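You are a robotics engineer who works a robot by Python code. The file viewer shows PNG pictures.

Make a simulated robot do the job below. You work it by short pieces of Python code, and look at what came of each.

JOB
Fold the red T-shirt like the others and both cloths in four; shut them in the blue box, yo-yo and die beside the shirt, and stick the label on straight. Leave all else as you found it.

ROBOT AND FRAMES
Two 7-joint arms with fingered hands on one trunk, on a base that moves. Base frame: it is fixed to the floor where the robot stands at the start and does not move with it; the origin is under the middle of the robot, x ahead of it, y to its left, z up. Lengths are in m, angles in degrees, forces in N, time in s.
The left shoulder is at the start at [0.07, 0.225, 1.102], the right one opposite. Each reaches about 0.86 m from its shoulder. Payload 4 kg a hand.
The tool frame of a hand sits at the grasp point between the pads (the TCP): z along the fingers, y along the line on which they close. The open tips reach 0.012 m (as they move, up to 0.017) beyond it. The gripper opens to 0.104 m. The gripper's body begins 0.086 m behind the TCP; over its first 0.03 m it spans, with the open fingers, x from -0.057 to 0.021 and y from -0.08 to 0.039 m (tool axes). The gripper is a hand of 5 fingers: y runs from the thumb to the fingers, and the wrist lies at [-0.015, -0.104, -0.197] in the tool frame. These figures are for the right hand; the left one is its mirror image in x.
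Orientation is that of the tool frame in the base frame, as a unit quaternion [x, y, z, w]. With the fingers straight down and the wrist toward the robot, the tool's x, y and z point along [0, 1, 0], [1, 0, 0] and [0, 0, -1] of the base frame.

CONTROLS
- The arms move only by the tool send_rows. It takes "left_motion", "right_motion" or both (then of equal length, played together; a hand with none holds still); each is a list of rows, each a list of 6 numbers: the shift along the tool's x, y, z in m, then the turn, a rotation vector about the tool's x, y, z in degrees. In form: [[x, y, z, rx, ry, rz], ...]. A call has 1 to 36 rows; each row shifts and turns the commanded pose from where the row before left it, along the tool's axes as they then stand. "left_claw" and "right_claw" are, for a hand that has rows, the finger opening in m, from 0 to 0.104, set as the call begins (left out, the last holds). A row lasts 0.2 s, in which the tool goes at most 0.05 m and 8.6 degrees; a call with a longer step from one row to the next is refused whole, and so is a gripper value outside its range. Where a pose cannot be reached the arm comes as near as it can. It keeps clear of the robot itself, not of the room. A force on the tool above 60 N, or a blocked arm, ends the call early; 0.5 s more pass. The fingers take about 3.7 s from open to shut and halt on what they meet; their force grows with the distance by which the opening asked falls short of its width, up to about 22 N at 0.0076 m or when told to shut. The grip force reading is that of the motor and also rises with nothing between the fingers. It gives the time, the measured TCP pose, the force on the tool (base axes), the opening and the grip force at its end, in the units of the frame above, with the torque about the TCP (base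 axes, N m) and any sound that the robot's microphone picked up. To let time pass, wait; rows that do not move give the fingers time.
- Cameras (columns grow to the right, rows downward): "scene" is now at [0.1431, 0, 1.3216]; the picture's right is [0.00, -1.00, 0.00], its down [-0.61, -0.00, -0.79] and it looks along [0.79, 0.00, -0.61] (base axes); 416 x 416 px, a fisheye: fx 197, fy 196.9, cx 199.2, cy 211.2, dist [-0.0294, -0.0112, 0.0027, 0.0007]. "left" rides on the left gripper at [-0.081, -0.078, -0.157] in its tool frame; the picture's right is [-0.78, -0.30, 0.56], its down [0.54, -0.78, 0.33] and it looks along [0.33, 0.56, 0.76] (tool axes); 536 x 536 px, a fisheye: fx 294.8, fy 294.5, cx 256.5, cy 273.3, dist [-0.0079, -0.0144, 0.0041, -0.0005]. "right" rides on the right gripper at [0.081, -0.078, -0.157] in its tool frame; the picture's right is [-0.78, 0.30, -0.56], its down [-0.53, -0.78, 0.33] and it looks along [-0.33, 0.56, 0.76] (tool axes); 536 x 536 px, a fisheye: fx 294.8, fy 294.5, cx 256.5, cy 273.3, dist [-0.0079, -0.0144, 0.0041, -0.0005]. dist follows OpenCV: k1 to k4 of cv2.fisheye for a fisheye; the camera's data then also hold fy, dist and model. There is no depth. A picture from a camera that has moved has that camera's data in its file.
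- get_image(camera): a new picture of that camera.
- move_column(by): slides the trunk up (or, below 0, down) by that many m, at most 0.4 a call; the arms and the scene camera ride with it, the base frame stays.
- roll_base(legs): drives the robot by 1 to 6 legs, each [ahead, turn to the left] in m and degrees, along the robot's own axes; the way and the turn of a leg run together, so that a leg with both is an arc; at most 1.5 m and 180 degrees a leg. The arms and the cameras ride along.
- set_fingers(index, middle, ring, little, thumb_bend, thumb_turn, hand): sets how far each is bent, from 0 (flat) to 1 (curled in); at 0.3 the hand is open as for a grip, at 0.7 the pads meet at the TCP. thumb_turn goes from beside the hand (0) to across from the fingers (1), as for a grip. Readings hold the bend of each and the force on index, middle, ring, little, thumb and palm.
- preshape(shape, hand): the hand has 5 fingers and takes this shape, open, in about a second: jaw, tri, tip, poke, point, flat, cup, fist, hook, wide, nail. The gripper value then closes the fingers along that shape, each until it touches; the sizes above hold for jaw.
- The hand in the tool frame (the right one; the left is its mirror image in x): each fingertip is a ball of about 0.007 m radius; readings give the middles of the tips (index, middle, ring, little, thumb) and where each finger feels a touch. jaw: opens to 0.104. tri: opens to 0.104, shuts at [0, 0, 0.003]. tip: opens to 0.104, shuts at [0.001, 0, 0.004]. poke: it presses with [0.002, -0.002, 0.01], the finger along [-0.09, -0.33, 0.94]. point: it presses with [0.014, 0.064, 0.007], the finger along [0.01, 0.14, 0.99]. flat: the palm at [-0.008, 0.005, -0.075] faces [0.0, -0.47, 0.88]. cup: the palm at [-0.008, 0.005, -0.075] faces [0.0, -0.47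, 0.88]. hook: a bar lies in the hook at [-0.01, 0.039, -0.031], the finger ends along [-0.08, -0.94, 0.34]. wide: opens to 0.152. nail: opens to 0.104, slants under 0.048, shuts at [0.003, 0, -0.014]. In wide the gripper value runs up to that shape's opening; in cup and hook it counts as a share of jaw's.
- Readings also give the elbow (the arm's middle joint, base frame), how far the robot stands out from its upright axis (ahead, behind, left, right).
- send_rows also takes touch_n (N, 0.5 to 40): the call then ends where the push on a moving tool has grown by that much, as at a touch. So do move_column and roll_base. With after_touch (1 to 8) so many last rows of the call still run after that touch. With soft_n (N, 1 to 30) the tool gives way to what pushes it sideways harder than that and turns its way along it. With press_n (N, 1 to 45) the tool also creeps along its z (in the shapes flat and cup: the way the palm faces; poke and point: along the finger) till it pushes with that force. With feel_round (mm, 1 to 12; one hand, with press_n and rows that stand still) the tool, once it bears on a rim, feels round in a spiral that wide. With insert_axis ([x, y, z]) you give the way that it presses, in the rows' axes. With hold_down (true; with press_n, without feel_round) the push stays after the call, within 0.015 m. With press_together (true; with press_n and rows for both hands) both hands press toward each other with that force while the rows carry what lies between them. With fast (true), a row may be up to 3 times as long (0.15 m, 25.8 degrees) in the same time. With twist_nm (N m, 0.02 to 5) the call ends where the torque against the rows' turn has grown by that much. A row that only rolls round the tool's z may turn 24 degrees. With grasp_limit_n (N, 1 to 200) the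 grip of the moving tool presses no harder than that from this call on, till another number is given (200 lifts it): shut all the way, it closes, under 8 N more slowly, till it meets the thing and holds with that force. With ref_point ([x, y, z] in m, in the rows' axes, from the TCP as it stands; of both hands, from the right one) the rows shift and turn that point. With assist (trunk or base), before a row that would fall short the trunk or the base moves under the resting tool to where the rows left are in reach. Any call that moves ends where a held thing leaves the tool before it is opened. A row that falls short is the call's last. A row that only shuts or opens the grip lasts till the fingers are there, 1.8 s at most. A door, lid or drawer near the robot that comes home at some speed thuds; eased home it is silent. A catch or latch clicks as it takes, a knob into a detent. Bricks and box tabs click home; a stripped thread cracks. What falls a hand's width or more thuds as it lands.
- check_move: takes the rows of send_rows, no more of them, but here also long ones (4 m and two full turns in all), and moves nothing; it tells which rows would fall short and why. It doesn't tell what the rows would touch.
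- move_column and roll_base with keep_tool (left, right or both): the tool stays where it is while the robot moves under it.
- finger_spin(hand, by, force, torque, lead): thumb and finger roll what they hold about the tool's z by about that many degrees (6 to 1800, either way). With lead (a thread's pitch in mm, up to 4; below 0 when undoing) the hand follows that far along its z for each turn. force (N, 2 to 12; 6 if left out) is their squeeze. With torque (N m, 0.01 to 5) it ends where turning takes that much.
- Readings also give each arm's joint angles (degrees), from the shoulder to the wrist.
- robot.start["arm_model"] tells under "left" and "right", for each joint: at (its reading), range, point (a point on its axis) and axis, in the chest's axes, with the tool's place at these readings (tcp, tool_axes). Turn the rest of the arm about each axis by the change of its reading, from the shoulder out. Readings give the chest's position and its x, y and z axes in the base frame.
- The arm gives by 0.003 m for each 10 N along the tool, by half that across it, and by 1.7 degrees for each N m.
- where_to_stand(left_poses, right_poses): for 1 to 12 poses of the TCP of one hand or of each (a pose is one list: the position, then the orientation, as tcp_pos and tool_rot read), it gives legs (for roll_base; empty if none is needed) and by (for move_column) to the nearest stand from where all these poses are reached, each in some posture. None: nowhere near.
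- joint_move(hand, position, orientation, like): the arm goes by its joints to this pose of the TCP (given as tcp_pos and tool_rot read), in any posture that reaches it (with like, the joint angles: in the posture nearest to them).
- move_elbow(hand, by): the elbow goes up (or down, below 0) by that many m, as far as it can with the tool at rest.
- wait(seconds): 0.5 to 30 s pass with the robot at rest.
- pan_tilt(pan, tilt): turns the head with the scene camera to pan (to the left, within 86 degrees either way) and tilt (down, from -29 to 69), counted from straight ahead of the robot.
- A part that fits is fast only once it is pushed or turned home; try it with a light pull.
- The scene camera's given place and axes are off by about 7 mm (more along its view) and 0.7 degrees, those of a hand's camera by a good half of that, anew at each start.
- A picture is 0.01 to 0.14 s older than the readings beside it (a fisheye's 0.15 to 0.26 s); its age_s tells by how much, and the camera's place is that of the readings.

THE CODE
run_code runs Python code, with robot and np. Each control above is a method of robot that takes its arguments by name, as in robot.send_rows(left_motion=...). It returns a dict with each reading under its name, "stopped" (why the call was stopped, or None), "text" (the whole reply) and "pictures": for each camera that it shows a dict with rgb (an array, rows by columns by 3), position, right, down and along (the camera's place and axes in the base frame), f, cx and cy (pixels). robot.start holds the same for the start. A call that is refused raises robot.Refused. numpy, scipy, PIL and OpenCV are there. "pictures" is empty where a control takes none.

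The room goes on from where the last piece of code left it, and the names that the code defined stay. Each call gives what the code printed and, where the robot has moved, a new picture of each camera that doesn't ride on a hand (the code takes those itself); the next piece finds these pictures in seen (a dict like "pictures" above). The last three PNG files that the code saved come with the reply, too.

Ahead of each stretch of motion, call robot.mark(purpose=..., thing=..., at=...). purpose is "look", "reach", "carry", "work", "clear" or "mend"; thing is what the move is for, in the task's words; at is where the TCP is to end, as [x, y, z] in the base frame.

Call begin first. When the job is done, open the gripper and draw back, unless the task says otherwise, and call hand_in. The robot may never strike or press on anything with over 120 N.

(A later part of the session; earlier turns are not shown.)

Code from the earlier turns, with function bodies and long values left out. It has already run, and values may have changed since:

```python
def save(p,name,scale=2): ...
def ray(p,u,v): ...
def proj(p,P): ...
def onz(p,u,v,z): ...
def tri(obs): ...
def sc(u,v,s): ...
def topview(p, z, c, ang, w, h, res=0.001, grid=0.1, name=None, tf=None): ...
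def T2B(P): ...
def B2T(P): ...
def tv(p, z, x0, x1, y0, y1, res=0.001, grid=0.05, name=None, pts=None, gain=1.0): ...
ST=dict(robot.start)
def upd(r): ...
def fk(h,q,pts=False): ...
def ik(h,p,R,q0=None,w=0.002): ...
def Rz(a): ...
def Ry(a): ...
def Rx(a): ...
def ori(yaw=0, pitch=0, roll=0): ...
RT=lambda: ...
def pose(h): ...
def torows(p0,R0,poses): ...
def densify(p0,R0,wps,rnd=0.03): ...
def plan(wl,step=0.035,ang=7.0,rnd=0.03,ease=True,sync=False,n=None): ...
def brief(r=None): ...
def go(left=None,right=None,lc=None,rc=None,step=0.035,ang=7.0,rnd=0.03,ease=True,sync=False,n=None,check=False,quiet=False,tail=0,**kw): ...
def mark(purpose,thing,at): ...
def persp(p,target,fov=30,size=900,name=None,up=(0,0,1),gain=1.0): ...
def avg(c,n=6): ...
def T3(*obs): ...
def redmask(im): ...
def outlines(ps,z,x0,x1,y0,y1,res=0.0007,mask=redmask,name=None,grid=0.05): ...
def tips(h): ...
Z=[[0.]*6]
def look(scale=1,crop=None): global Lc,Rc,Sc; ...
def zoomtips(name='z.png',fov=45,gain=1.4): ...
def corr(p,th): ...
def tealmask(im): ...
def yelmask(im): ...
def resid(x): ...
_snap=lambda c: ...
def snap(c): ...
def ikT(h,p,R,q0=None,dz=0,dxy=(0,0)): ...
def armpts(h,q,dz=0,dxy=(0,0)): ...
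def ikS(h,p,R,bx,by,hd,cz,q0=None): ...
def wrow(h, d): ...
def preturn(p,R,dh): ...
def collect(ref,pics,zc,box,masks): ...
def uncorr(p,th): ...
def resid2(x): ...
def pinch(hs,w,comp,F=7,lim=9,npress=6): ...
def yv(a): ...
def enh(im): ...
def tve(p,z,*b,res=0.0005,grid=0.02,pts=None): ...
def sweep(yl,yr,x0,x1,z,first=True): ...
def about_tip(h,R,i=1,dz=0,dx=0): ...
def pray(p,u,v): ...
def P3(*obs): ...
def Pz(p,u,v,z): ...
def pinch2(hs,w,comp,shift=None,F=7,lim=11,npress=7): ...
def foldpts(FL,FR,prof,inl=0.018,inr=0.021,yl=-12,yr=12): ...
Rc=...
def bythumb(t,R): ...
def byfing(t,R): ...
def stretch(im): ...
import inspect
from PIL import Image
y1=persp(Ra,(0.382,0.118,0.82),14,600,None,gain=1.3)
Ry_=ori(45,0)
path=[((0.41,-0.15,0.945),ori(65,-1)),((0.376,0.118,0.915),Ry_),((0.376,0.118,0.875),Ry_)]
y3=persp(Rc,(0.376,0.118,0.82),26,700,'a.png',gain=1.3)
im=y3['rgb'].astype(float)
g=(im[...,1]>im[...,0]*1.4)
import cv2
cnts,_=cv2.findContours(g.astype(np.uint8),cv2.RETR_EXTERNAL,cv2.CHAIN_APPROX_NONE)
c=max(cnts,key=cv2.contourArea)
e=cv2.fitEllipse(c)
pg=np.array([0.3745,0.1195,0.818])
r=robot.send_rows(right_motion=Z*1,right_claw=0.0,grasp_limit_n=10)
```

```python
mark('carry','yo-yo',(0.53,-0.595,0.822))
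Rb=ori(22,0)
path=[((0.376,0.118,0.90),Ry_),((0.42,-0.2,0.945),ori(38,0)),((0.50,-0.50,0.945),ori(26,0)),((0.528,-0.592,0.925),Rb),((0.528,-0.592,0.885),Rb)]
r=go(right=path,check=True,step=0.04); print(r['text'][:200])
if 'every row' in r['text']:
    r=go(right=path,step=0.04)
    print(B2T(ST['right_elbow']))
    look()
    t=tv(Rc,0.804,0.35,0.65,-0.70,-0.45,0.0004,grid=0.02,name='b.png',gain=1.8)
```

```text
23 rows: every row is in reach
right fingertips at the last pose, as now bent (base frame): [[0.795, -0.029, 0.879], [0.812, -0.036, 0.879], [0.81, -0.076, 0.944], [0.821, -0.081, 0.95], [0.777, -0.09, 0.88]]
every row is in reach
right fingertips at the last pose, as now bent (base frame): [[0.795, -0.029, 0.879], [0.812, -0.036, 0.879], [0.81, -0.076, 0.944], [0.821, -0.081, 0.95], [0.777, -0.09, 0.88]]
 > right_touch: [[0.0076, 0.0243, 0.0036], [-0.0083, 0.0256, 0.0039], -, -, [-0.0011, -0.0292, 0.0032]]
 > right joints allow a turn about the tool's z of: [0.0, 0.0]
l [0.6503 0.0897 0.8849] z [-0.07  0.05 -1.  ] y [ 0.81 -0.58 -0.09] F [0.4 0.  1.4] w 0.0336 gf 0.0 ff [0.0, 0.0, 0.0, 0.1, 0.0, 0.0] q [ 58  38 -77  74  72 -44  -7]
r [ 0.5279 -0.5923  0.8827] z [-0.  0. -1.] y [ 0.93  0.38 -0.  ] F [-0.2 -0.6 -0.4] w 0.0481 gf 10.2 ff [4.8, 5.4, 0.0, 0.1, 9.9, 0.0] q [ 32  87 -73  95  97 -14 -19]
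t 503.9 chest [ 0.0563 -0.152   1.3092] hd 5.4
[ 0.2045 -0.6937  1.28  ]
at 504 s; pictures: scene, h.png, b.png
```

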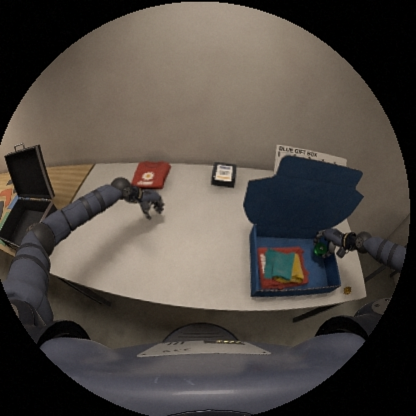

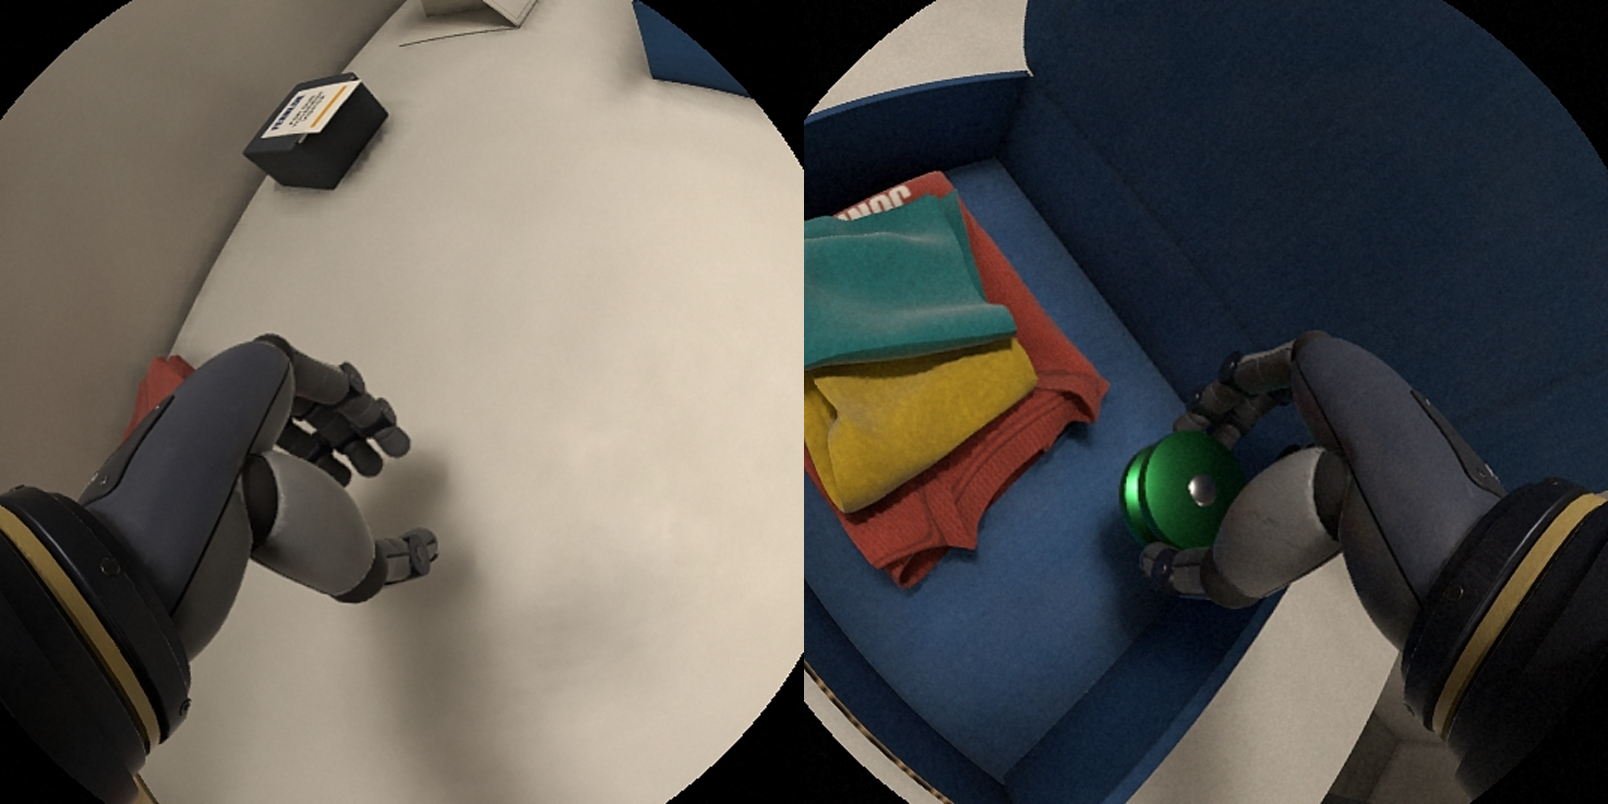

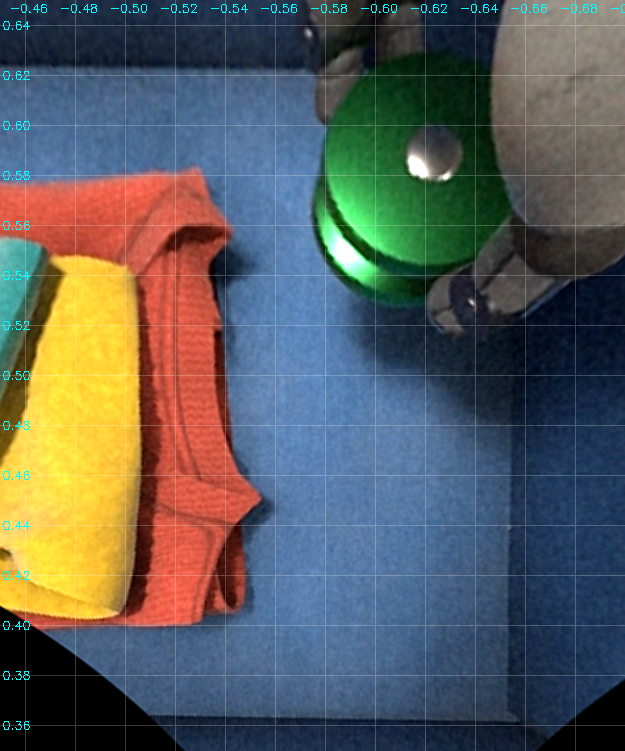

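```python
r=go(right=[((0.528,-0.591,0.829),Rb)],step=0.025,quiet=True)
r=go(right=[((0.528,-0.591,0.8185),Rb)],step=0.003,touch_n=5)
print(r['stopped'])
mark('clear','yo-yo',(0.52,-0.60,0.93))
r=robot.send_rows(right_motion=Z*1,right_claw=0.068); upd(r); brief(r)
look()
```

```text
> right_touch: [[0.0075, 0.0243, 0.0038], [-0.0081, 0.0248, 0.0036], -, -, [-0.0004, -0.0294, 0.0033]]
 > right joints allow a turn about the tool's z of: [0.0, 0.0]
l [0.6502 0.0899 0.8849] z [-0.07  0.05 -1.  ] y [ 0.81 -0.58 -0.09] F [0.5 0.1 1.4] w 0.0336 gf 0.0 ff [0.1, 0.1, 0.0, 0.0, 0.0, 0.0] q [ 58  38 -77  74  72 -44  -7]
r [ 0.5276 -0.5915  0.8206] z [-0.  0. -1.] y [ 0.93  0.38 -0.  ] F [0.7 1.  4.8] w 0.0481 gf 9.6 ff [4.9, 5.7, 0.0, 0.1, 10.0, 0.0] q [ 27  79 -72  86 106 -10 -31]
t 506.9 chest [ 0.0561 -0.1516  1.3093] hd 5.4
None
 > left_mean force: [0.34, 0.36, 1.43]
 > right_mean force: [0.07, 0.88, 0.88]
 > right joints allow a turn about the tool's z of: [0.0, 0.0]
l [0.6504 0.0895 0.8848] z [-0.07  0.05 -1.  ] y [ 0.81 -0.58 -0.09] F [0.6 0.  1.3] w 0.0336 gf 0.0 ff [0.0, 0.0, 0.0, 0.0, 0.0, 0.0] q [ 58  38 -77  74  72 -44  -7]
r [ 0.5278 -0.5918  0.8205] z [-0.  0. -1.] y [ 0.93  0.38 -0.  ] F [0.6 0.6 0.4] w 0.0667 gf 0.1 ff [0.0, 0.0, 0.0, 0.0, 0.0, 0.1] q [ 27  79 -72  86 106 -10 -31]
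t 509.4 chest [ 0.0566 -0.1521  1.3092] hd 5.4
at 509 s; pictures: scene, h.png
```

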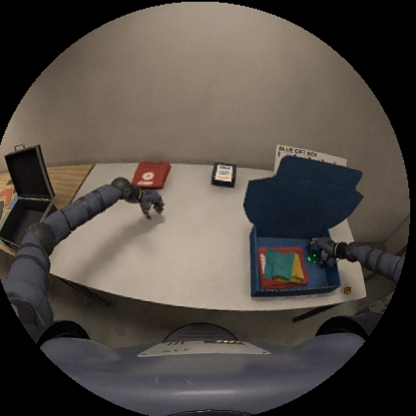

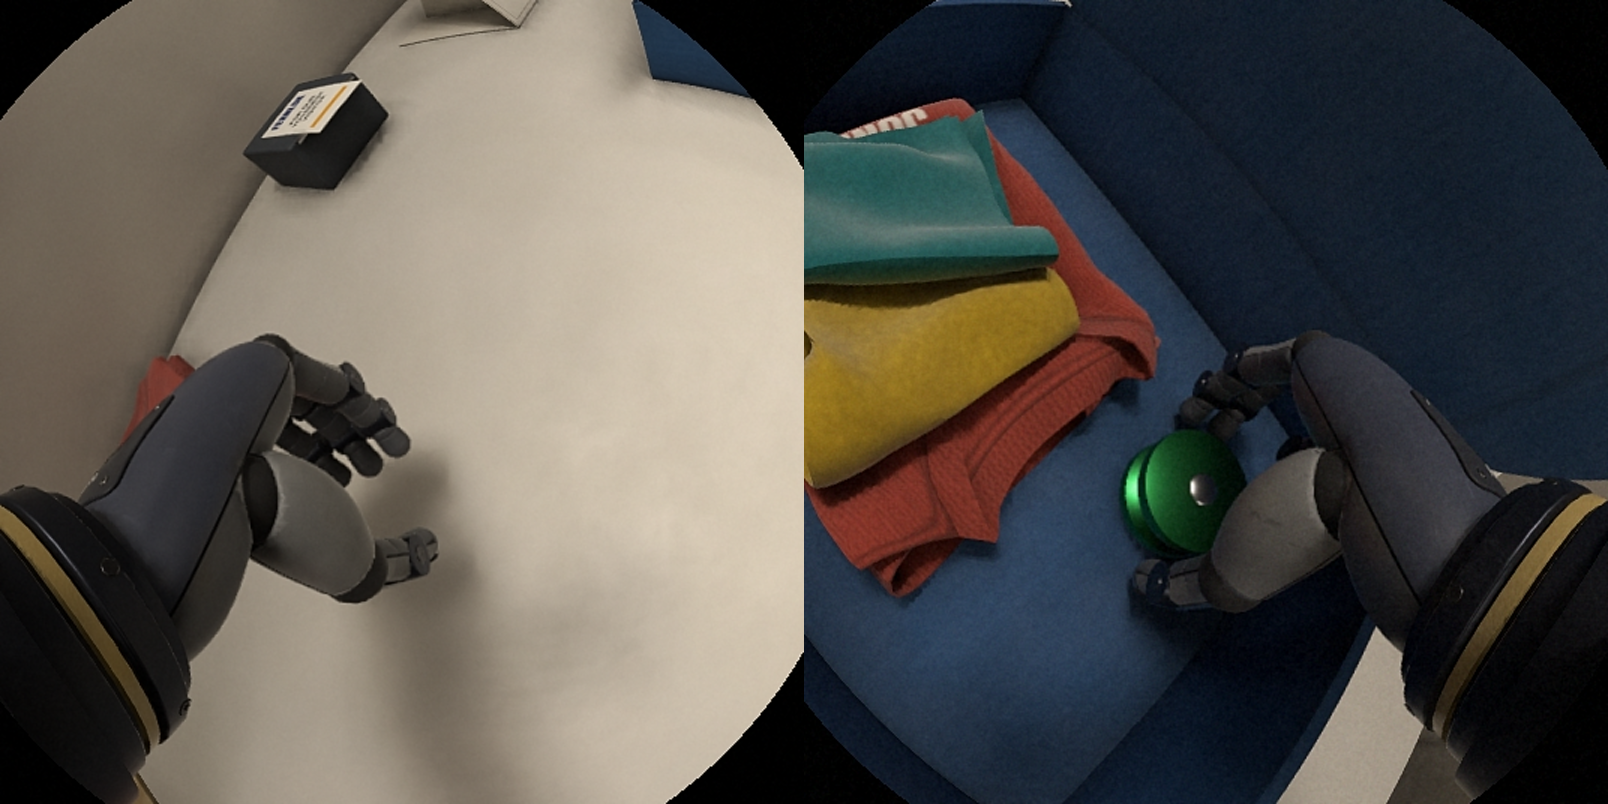

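```python
Rd=ori(0,0)
path=[((0.528,-0.592,0.925),Rb),((0.44,-0.68,0.935),ori(10,0)),((0.352,-0.756,0.915),Rd),((0.352,-0.756,0.88),Rd)]
r=go(right=path,check=True,step=0.035); print(r['text'][:200])
if 'every row' in r['text']:
    mark('reach','die',(0.351,-0.757,0.82))
    r=go(right=path,step=0.035)
    look()
    d3=persp(Rc,(0.351,-0.757,0.815),24,700,'a.png',gain=1.4)
```

```text
13 rows: every row is in reach
right fingertips at the last pose, as now bent (base frame): [[0.799, -0.265, 0.874], [0.813, -0.277, 0.874], [0.789, -0.322, 0.934], [0.797, -0.331, 0.941], [0.746, -0.328, 0.875]]
every row is in reach
right fingertips at the last pose, as now bent (base frame): [[0.799, -0.265, 0.874], [0.813, -0.277, 0.874], [0.789, -0.322, 0.934], [0.797, -0.331, 0.941], [0.746, -0.328, 0.87
 > right joints allow a turn about the tool's z of: [30.0, -140.0]
l [0.6503 0.0896 0.8849] z [-0.07  0.05 -1.  ] y [ 0.81 -0.58 -0.09] F [ 0.1 -0.1  0.5] w 0.0336 gf 0.2 ff [0.0, 0.0, 0.1, 0.0, 0.0, 0.1] q [ 58  38 -77  74  72 -44  -7]
r [ 0.351  -0.7546  0.8777] z [-0.  0. -1.] y [ 1.   -0.01 -0.  ] F [ 0.2 -0.8  2. ] w 0.0667 gf 0.1 ff [0.0, 0.0, 0.0, 0.0, 0.0, 0.1] q [  88  115 -134   92  142  -13  -66]
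t 512.5 chest [ 0.0564 -0.1521  1.3092] hd 5.4
at 512 s; pictures: scene, h.png, a.png
```

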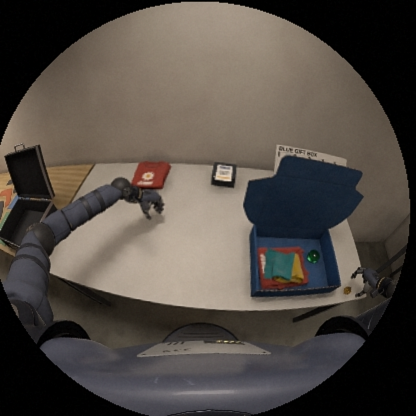

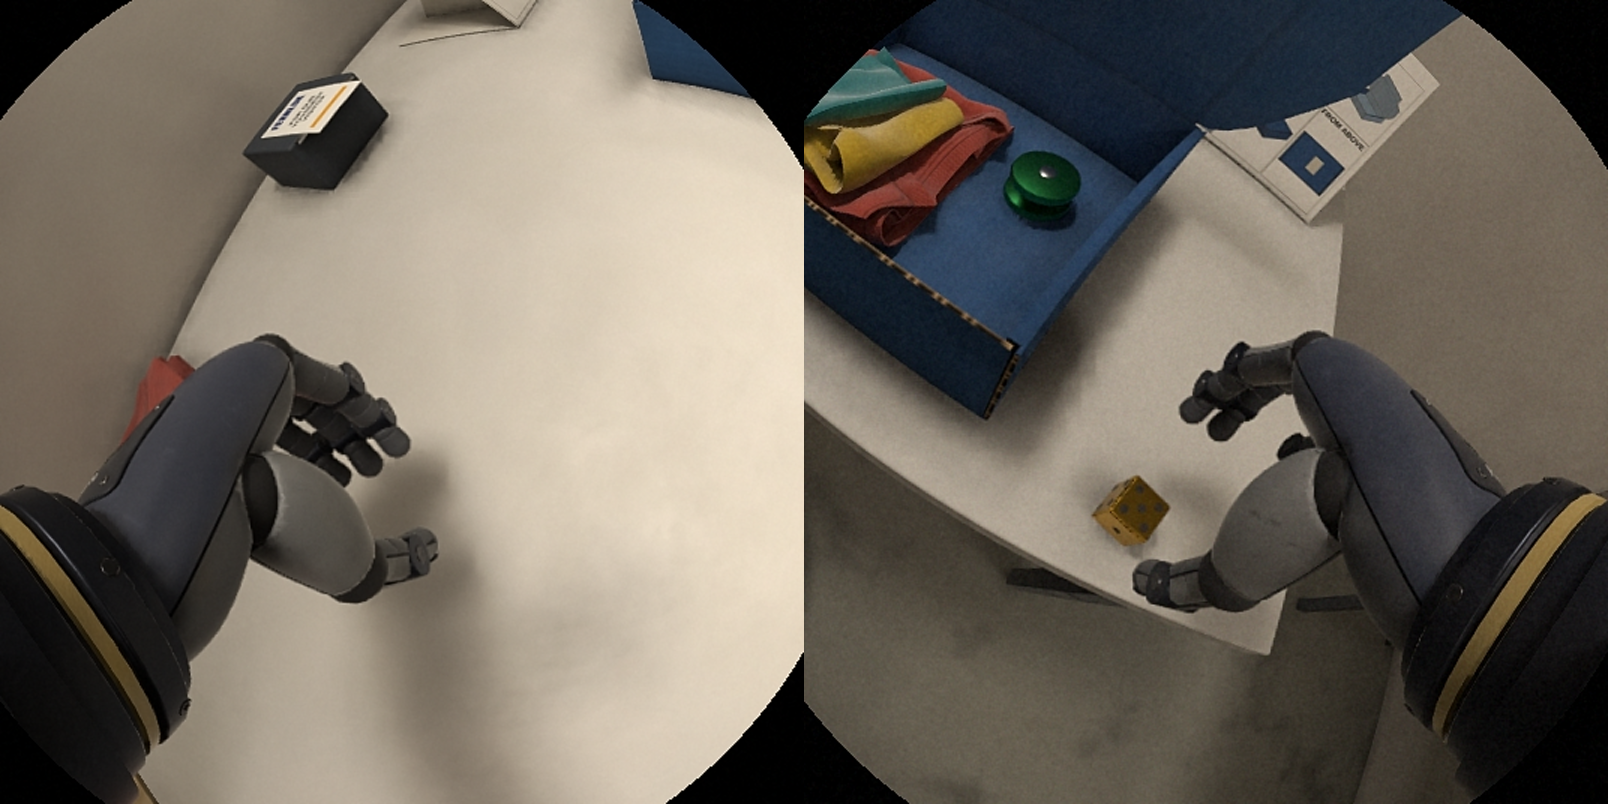

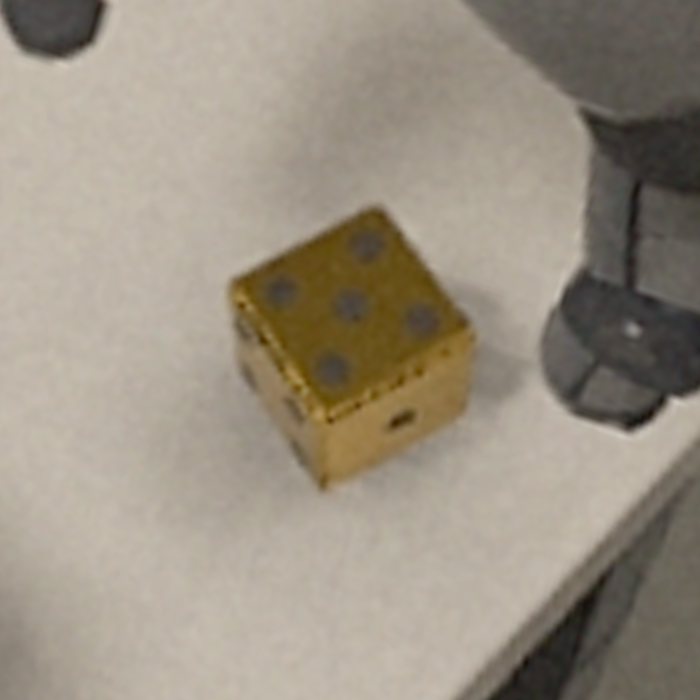

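```python
b0=Pz(d3,325,490,0.801); print(b0)
for z in (0.824,0.826,0.828):
    C=np.array([Pz(d3,u,v,z) for u,v in ((228,288),(378,203),(478,328),(322,418))]); 
    e=np.roll(C,-1,0)-C
    print(z,C.mean(0),C[3],np.linalg.norm(e,axis=1),np.degrees(np.arctan2(e[:,1],e[:,0])))
print(B2T(ST['right_elbow']))
Ra=avg('right',6)
c=persp(Ra,(0.93,-0.68,0.86),22,900,'b.png',gain=1.4)
```

```text
[ 0.3422 -0.7416  0.801 ]
0.824 [ 0.3525 -0.759   0.824 ] [ 0.3433 -0.7427  0.824 ] [0.0272 0.0264 0.0272 0.0259] [-103.8318  166.1746   75.0957  -13.875 ]
0.826 [ 0.3517 -0.7581  0.826 ] [ 0.3427 -0.742   0.826 ] [0.0269 0.026  0.027  0.0256] [-103.9846  166.2305   74.9866  -14.0362]
0.828 [ 0.351  -0.7573  0.828 ] [ 0.342  -0.7413  0.828 ] [0.0266 0.0258 0.0268 0.0254] [-103.9317  166.3403   75.0824  -14.1458]
[ 0.0509 -0.6858  1.301 ]
at 512 s; pictures: b.png
```

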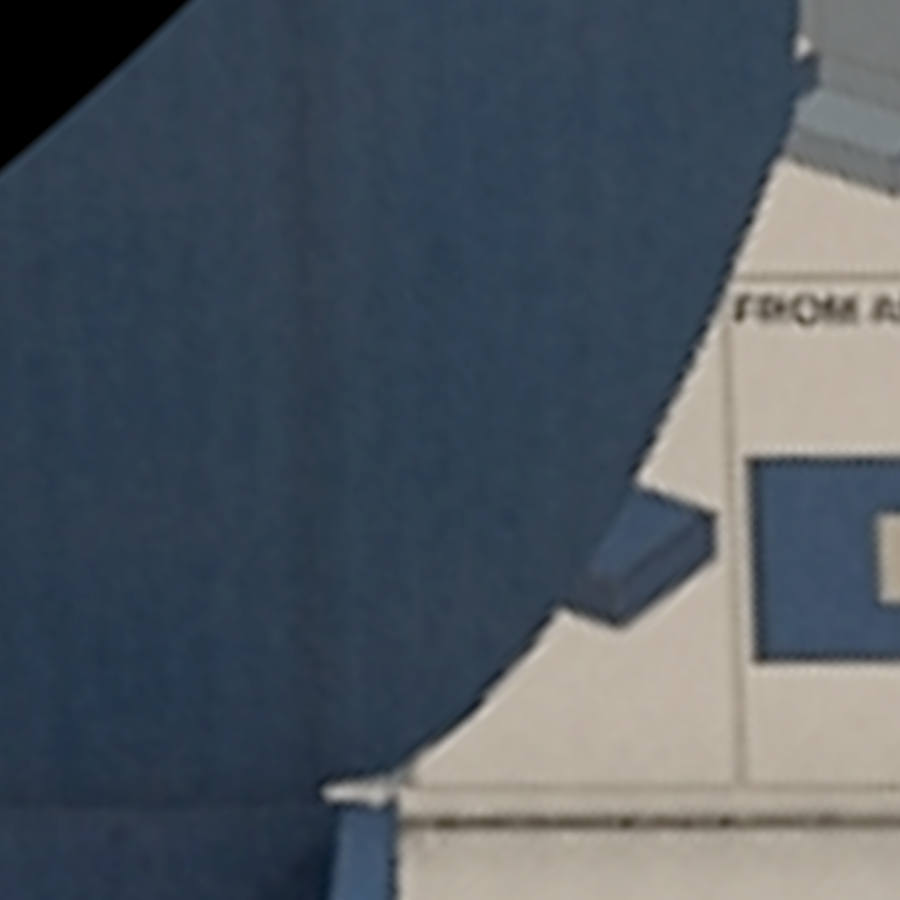

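```python
c=persp(Ra,(0.95,-0.775,0.87),18,900,'b.png',gain=1.4)
Rd=ori(-14,0)
path=[((0.3513,-0.7577,0.85),Rd),((0.3513,-0.7577,0.818),Rd)]
r=go(right=path,check=True,step=0.02); print(r['text'][:100])
if 'every row' in r['text']:
    r=go(right=path,rc=0.052,step=0.02)
    r=robot.send_rows(right_motion=Z*1,right_claw=0.0,grasp_limit_n=10); upd(r); brief(r)
    look()
```

```text
6 rows: every row is in reach
right fingertips at the last pose, as now bent (base frame): [[0.81, -0.273, 0.815], [0.819, -0.288, 0.815], [0.786, -0.326, 0.874], [0.789, -0.337, 0.881], [0.742, -0.321, 0.815]]
every row is in reach
right fingertips at the last pose, as now bent (base frame): [[0.81, -0.273, 0
 > right joints allow a turn about the tool's z of: [0.0, 0.0]
l [0.6502 0.0894 0.885 ] z [-0.07  0.05 -1.  ] y [ 0.81 -0.58 -0.09] F [0.9 0.2 1.1] w 0.0336 gf 0.0 ff [0.1, 0.1, 0.0, 0.0, 0.1, 0.0] q [ 58  38 -77  74  72 -44  -7]
r [ 0.3515 -0.7577  0.8187] z [ 0.01  0.   -1.  ] y [ 0.97 -0.24  0.01] F [0.3 0.6 0.2] w 0.0519 gf 0.0 ff [0.1, 0.0, 0.0, 0.0, 0.0, 0.0] q [  78   99 -146   88  100   15    1]
t 514.8 chest [ 0.0562 -0.1521  1.3092] hd 5.4
 > left_mean force: [0.26, 1.34, 1.44]
 > right_mean force: [-0.13, 0.37, 0.51]
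 > right_touch: [[0.0075, 0.0135, 0.0045], [-0.0077, 0.012, 0.0035], -, -, [-0.0001, -0.0143, 0.0031]]
 > right joints allow a turn about the tool's z of: [0.0, 0.0]
l [0.6504 0.0894 0.8848] z [-0.07  0.05 -1.  ] y [ 0.81 -0.58 -0.09] F [1.  0.7 1.4] w 0.0336 gf 0.1 ff [0.0, 0.1, 0.0, 0.0, 0.0, 0.0] q [ 58  38 -77  74  72 -44  -7]
r [ 0.3513 -0.7579  0.8181] z [ 0.  0. -1.] y [ 0.97 -0.24  0.  ] F [-0.1  0.4  0.5] w 0.0249 gf 9.7 ff [4.0, 4.9, 0.0, 0.0, 9.4, 0.0] q [  78   99 -147   88  100   15    0]
t 516.7 chest [ 0.0565 -0.1523  1.3092] hd 5.4
at 517 s; pictures: scene, b.png, h.png
```

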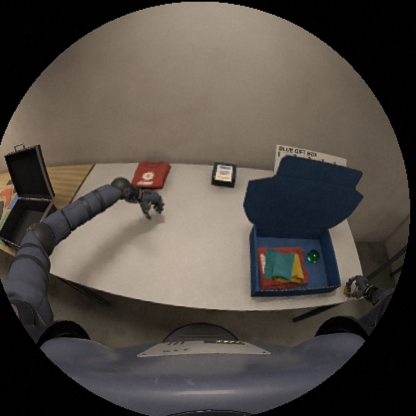

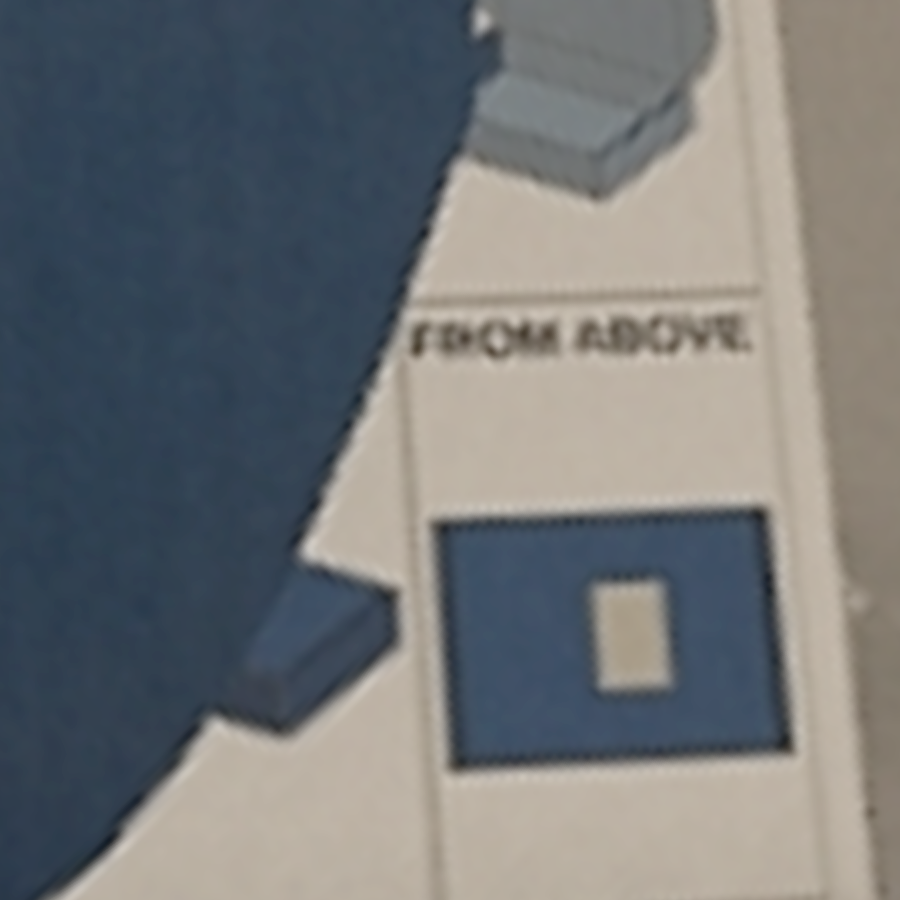

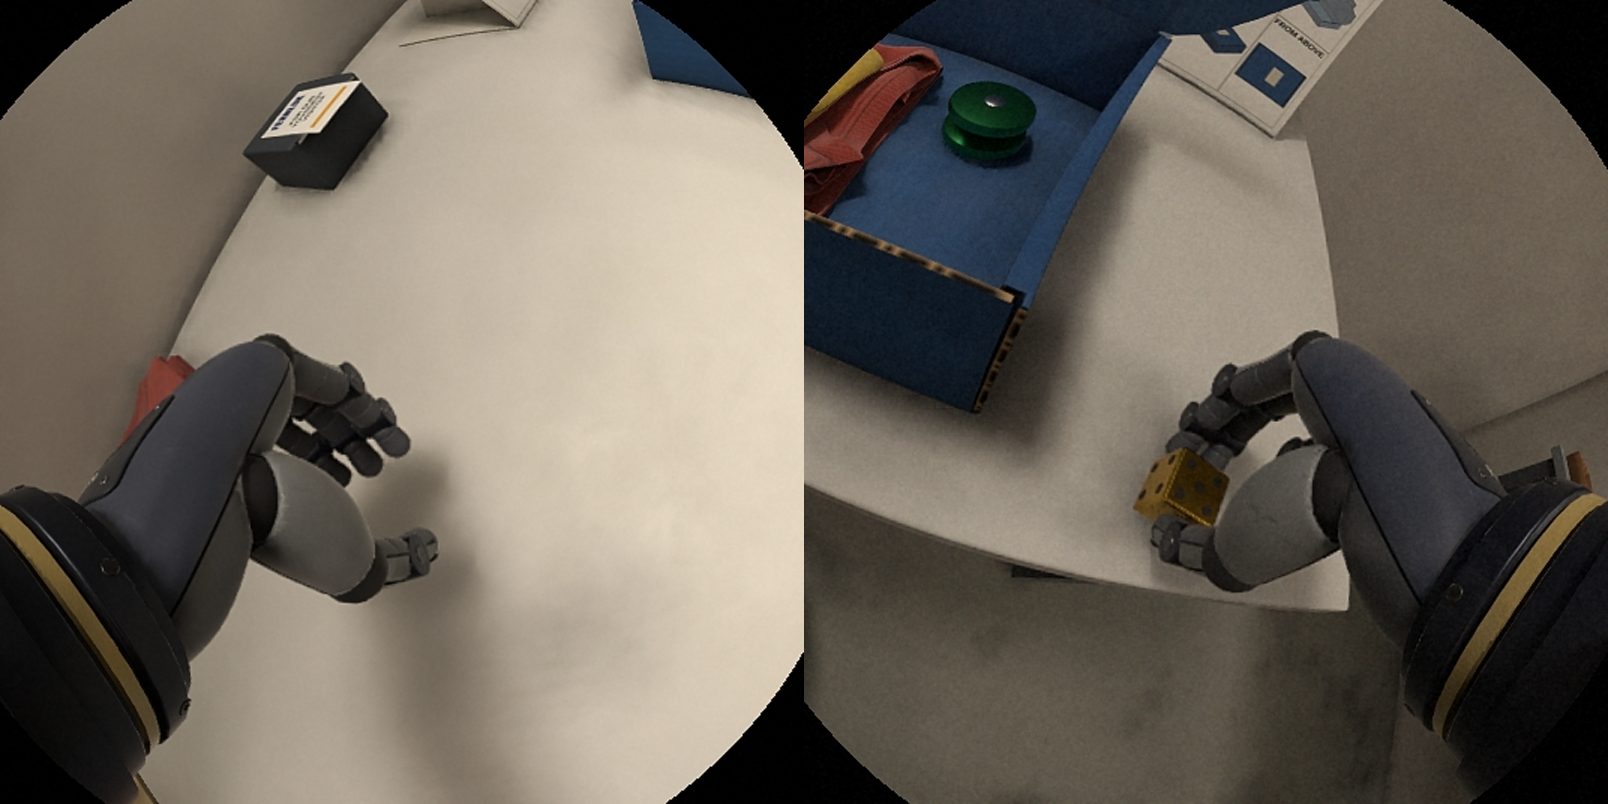

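```python
mark('carry','die',(0.445,-0.591,0.821))
Rb=ori(8,0)
path=[((0.3513,-0.7577,0.92),Rd),((0.40,-0.67,0.935),ori(-3,0)),((0.445,-0.591,0.92),Rb),((0.445,-0.591,0.832),Rb)]
r=go(right=path,check=True,step=0.03); print(r['text'][:100])
if 'every row' in r['text']:
    r=go(right=path,step=0.03)
    if r['stopped'] is None and ST['right_grip_width']>0.02:
        r=go(right=[((0.445,-0.591,0.819),Rb)],step=0.003,touch_n=5)
        print(r['stopped'])
    look()
```

```text
15 rows: every row is in reach
right fingertips at the last pose, as now bent (base frame): [[0.736, -0.097, 0.828], [0.748, -0.108, 0.828], [0.746, -0.137, 0.892], [0.754, -0.144, 0.898], [0.717, -0.132, 0.829]]
every row is in reach
right fingertips at the last pose, as now bent (base frame): [[0.736, -0.097, 
 > right_touch: [[0.0086, 0.0129, 0.0039], [-0.008, 0.0112, 0.0044], -, -, [-0.0004, -0.0148, 0.003]]
 > right joints allow a turn about the tool's z of: [0.0, -180.0]
l [0.6504 0.0894 0.8848] z [-0.07  0.05 -1.  ] y [ 0.81 -0.58 -0.09] F [1.  0.2 0.2] w 0.0336 gf 0.0 ff [0.0, 0.1, 0.1, 0.1, 0.1, 0.0] q [ 59  38 -78  74  72 -44  -7]
r [ 0.445  -0.5917  0.8313] z [-0. -0. -1.] y [ 0.99  0.14 -0.  ] F [ 0.6  0.9 -0.6] w 0.0238 gf 10.4 ff [4.0, 5.2, 0.0, 0.0, 9.2, 0.0] q [-23  89 -35 104 162  14 -76]
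t 520.2 chest [ 0.0566 -0.1524  1.3099] hd 5.4
 > right_touch: [[0.009, 0.0125, 0.0035], [-0.0086, 0.012, 0.0044], -, -, [0.0001, -0.0153, 0.0025]]
 > right joints allow a turn about the tool's z of: [0.0, -180.0]
l [0.6502 0.0896 0.885 ] z [-0.07  0.05 -1.  ] y [ 0.81 -0.58 -0.09] F [0.8 0.2 0.3] w 0.0336 gf 0.0 ff [0.0, 0.0, 0.0, 0.0, 0.0, 0.1] q [ 59  38 -78  74  72 -44  -7]
r [ 0.4455 -0.5904  0.821 ] z [ 0. -0. -1.] y [ 0.99  0.14 -0.  ] F [-0.9 -1.1  2.1] w 0.0229 gf 10.4 ff [4.2, 5.0, 0.1, 0.1, 9.5, 0.0] q [-21  86 -36 103 165  14 -81]
t 521.9 chest [ 0.0562 -0.152   1.3099] hd 5.4
None
at 522 s; pictures: scene, h.png
```

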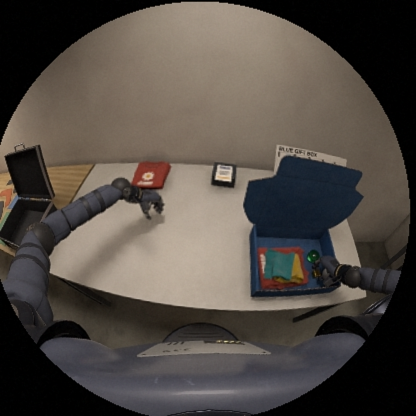

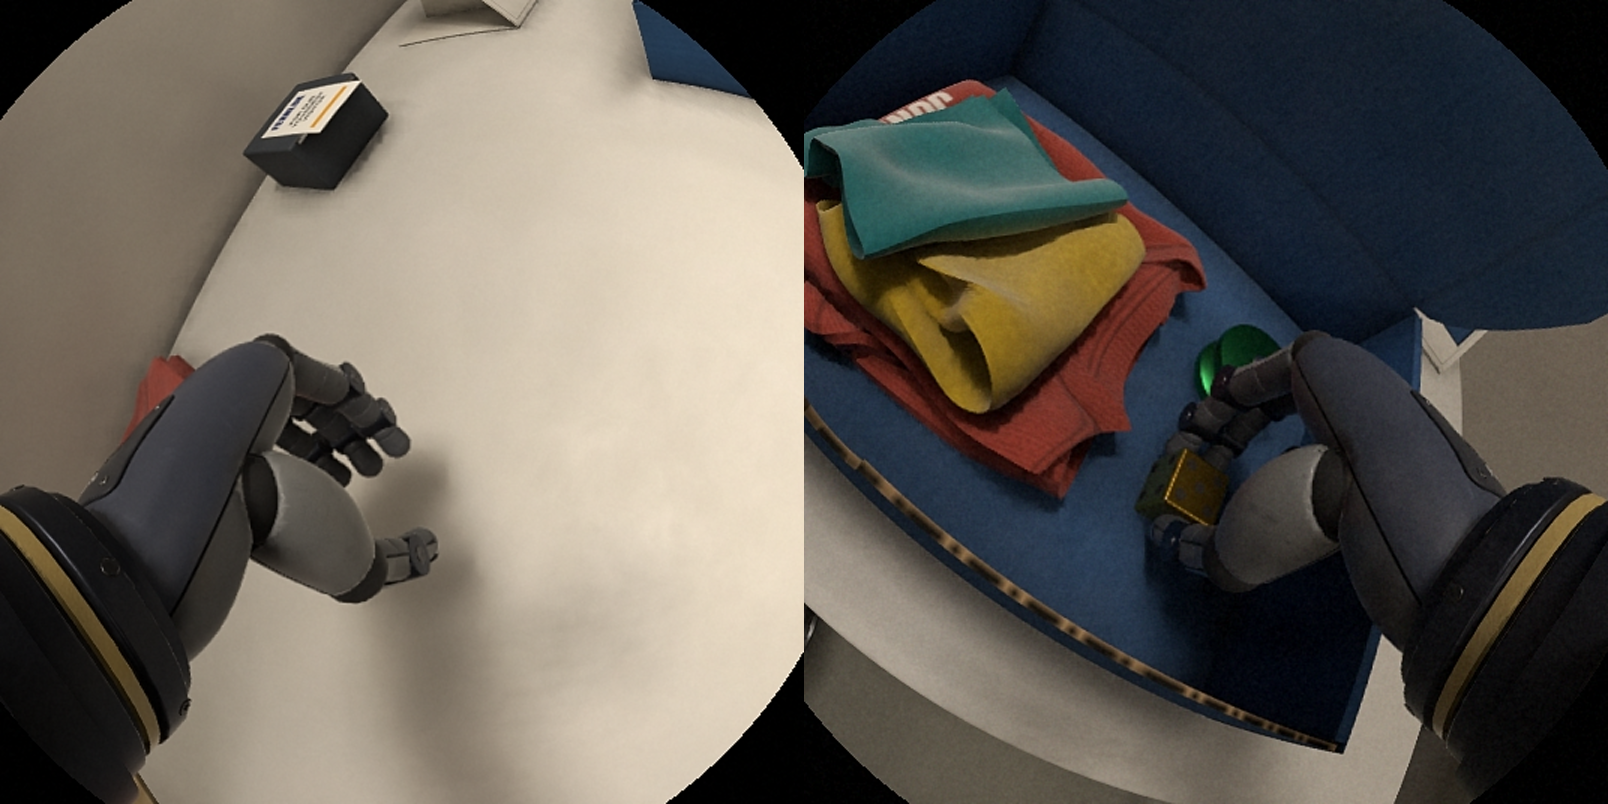

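```python
Ra=avg('right',8); Sa=avg('scene',8); La=avg('left',6)
a=persp(Ra,(0.46,-0.44,0.845),50,1000,'a.png',gain=1.8)
b=persp(Sa,(0.625,-0.49,1.03),58,1000,'b.png',gain=2.5)
```

```text
at 522 s; pictures: a.png, b.png
```

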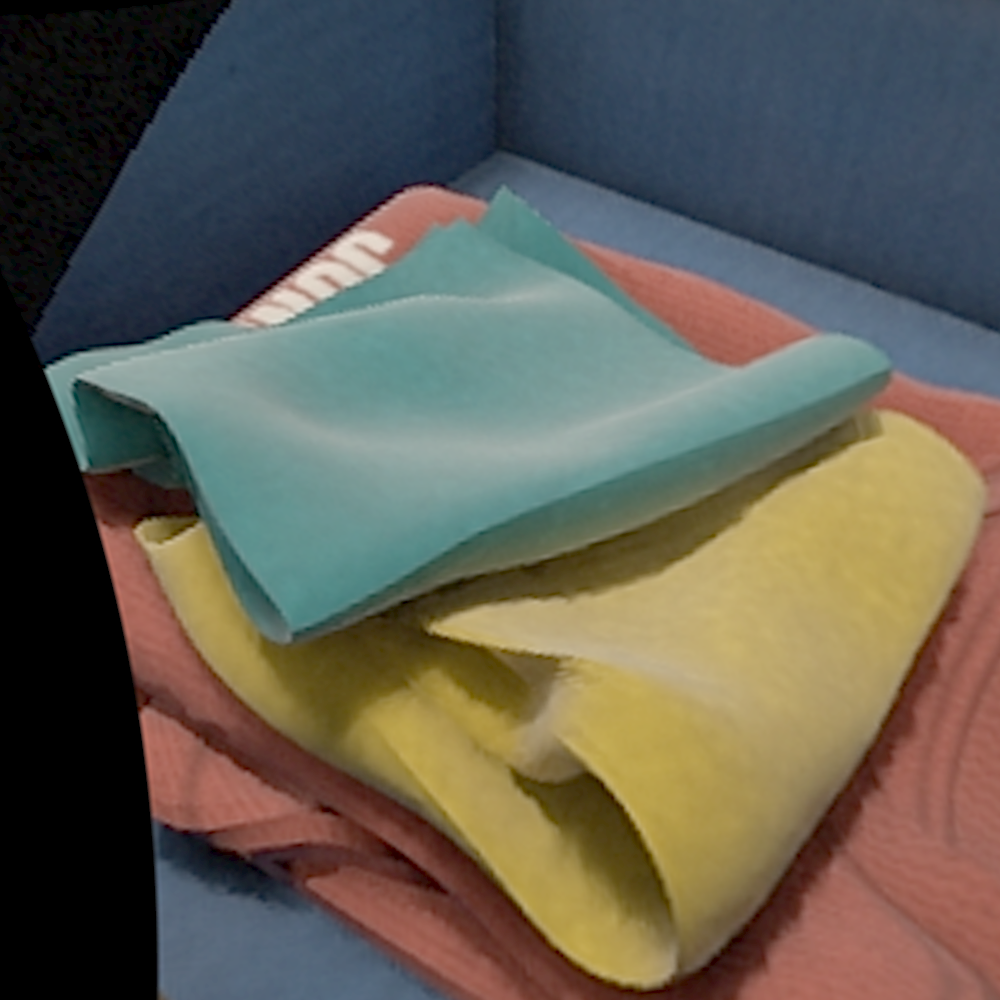

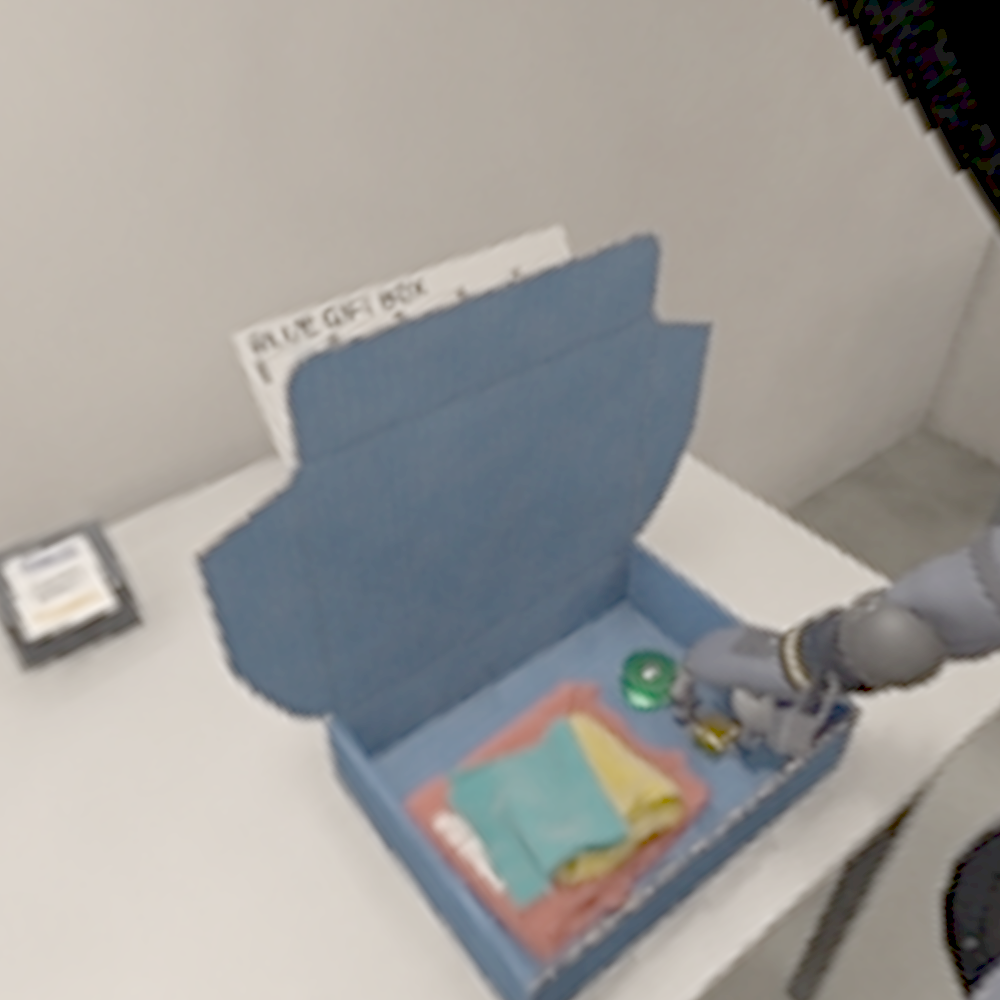

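```python
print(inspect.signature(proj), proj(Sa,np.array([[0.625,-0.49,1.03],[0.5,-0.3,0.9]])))
from PIL import ImageDraw
def pv(pic,o,eu,ev,u0,u1,v0,v1,res=0.0005,grid=0.02,name=None,gain=1.0):
    # plane view: columns run u from u0 to u1, rows run v from v1 (top) to v0
    nu=int(abs(u1-u0)/res); nv=int(abs(v1-v0)/res)
    U=np.linspace(u0,u1,nu); V=np.linspace(v1,v0,nv)
    P=np.array(o)[None,None]+U[None,:,None]*np.array(eu)[None,None]+V[:,None,None]*np.array(ev)[None,None]
    uv=np.array(proj(pic,P.reshape(-1,3)))
    if uv.shape[0]==2: uv=uv.T
    uv=uv.reshape(nv,nu,2).astype(np.float32)
    im=cv2.remap(np.asarray(pic['rgb'],np.float32),uv[...,0],uv[...,1],cv2.INTER_CUBIC)
    im=255*np.clip(im/255,0,1)**(1/gain)
    I=Image.fromarray(im.astype(np.uint8)); d=ImageDraw.Draw(I,'RGBA')
    if grid:
        for g in np.arange(np.ceil(min(u0,u1)/grid)*grid,max(u0,u1),grid):
            x=(g-u0)/(u1-u0)*(nu-1); d.line([(x,0),(x,nv)],fill=(255,255,0,50)); d.text((x+1,1),'%.2f'%g,fill=(0,255,255,255))
        for g in np.arange(np.ceil(min(v0,v1)/grid)*grid,max(v0,v1),grid):
            y=(v1-g)/(v1-v0)*(nv-1); d.line([(0,y),(nu,y)],fill=(255,255,0,50)); d.text((1,y+1),'%.2f'%g,fill=(0,255,255,255))
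    if name: I.save(name)
    return I
pv(Sa,(0.624,0,0),(0,1,0),(0,0,1),-0.2,-0.8,0.79,1.26,0.0005,0.02,'a.png',2.0)
pv(Ra,(0.624,0,0),(0,1,0),(0,0,1),-0.2,-0.8,0.79,1.1,0.0005,0.02,'b.png',2.2)
```

```text
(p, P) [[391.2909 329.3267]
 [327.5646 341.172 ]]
at 522 s; pictures: a.png, b.png
```

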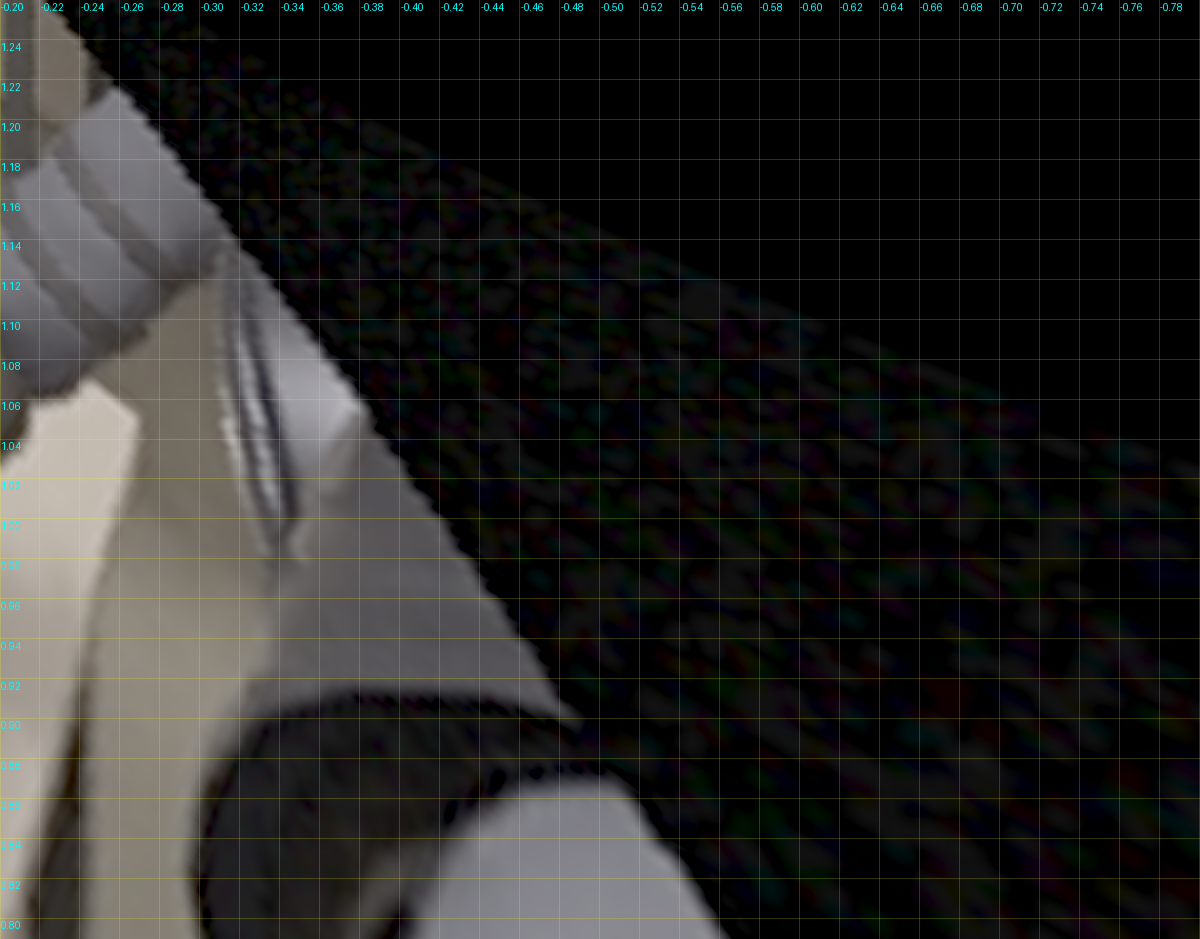

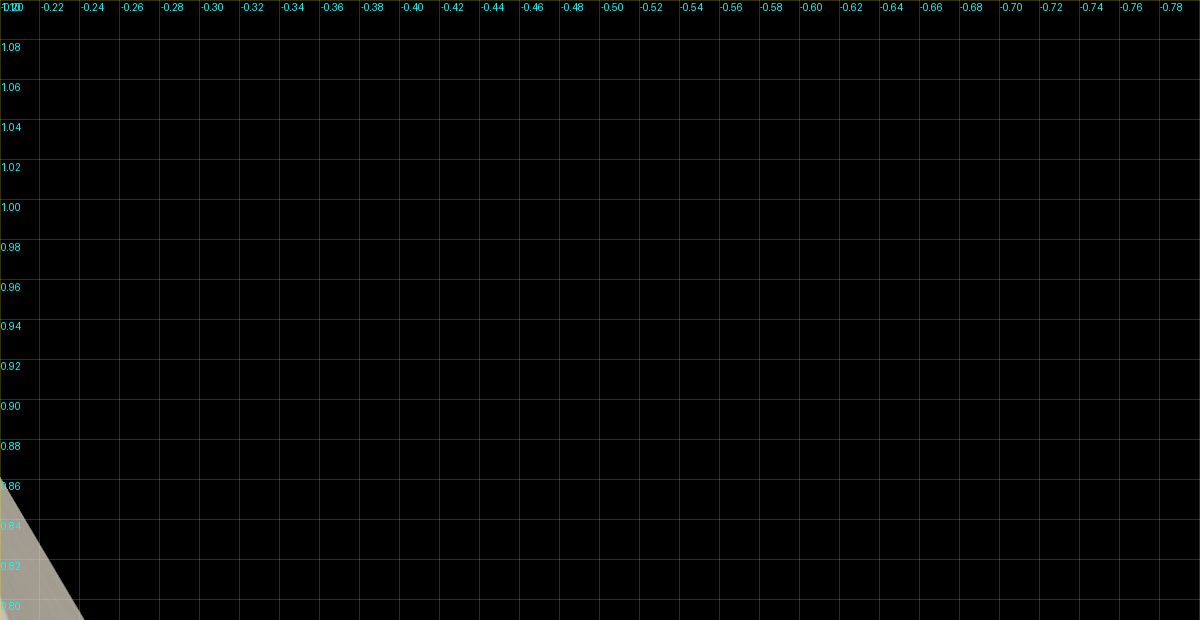

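```python
RTB=np.array([T2B(np.array(e,float)) for e in np.eye(3)]).T
print(RTB, T2B(np.zeros(3)))
def projT(pic,P): return np.array(proj(pic,(RTB@np.asarray(P,float).reshape(-1,3).T).T))
def pv(pic,o,eu,ev,u0,u1,v0,v1,res=0.0005,grid=0.02,name=None,gain=1.0):
    nu=int(abs(u1-u0)/res); nv=int(abs(v1-v0)/res)
    U=np.linspace(u0,u1,nu); V=np.linspace(v1,v0,nv)
    P=np.array(o)[None,None]+U[None,:,None]*np.array(eu)[None,None]+V[:,None,None]*np.array(ev)[None,None]
    uv=projT(pic,P.reshape(-1,3)).reshape(nv,nu,2).astype(np.float32)
    im=cv2.remap(np.asarray(pic['rgb'],np.float32),uv[...,0],uv[...,1],cv2.INTER_CUBIC)
    im=255*np.clip(im/255,0,1)**(1/gain)
    I=Image.fromarray(im.astype(np.uint8)); d=ImageDraw.Draw(I,'RGBA')
    if grid:
        for g in np.arange(np.ceil(min(u0,u1)/grid)*grid,max(u0,u1),grid):
            x=(g-u0)/(u1-u0)*(nu-1); d.line([(x,0),(x,nv)],fill=(255,255,0,45)); d.text((x+1,1),'%.2f'%g,fill=(0,255,255,255))
        for g in np.arange(np.ceil(min(v0,v1)/grid)*grid,max(v0,v1),grid):
            y=(v1-g)/(v1-v0)*(nv-1); d.line([(0,y),(nu,y)],fill=(255,255,0,45)); d.text((1,y+1),'%.2f'%g,fill=(0,255,255,255))
    if name: I.save(name)
    return I
pv(Sa,(0.624,0,0),(0,1,0),(0,0,1),-0.2,-0.8,0.79,1.26,0.0005,0.02,'a.png',2.0)
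pv(Ra,(0.624,0,0),(0,1,0),(0,0,1),-0.2,-0.8,0.79,1.1,0.0005,0.02,'b.png',2.2)
```

```text
[[ 0.7193 -0.6947  0.    ]
 [ 0.6947  0.7193  0.    ]
 [ 0.      0.      1.    ]] [0. 0. 0.]
at 522 s; pictures: a.png, b.png
```

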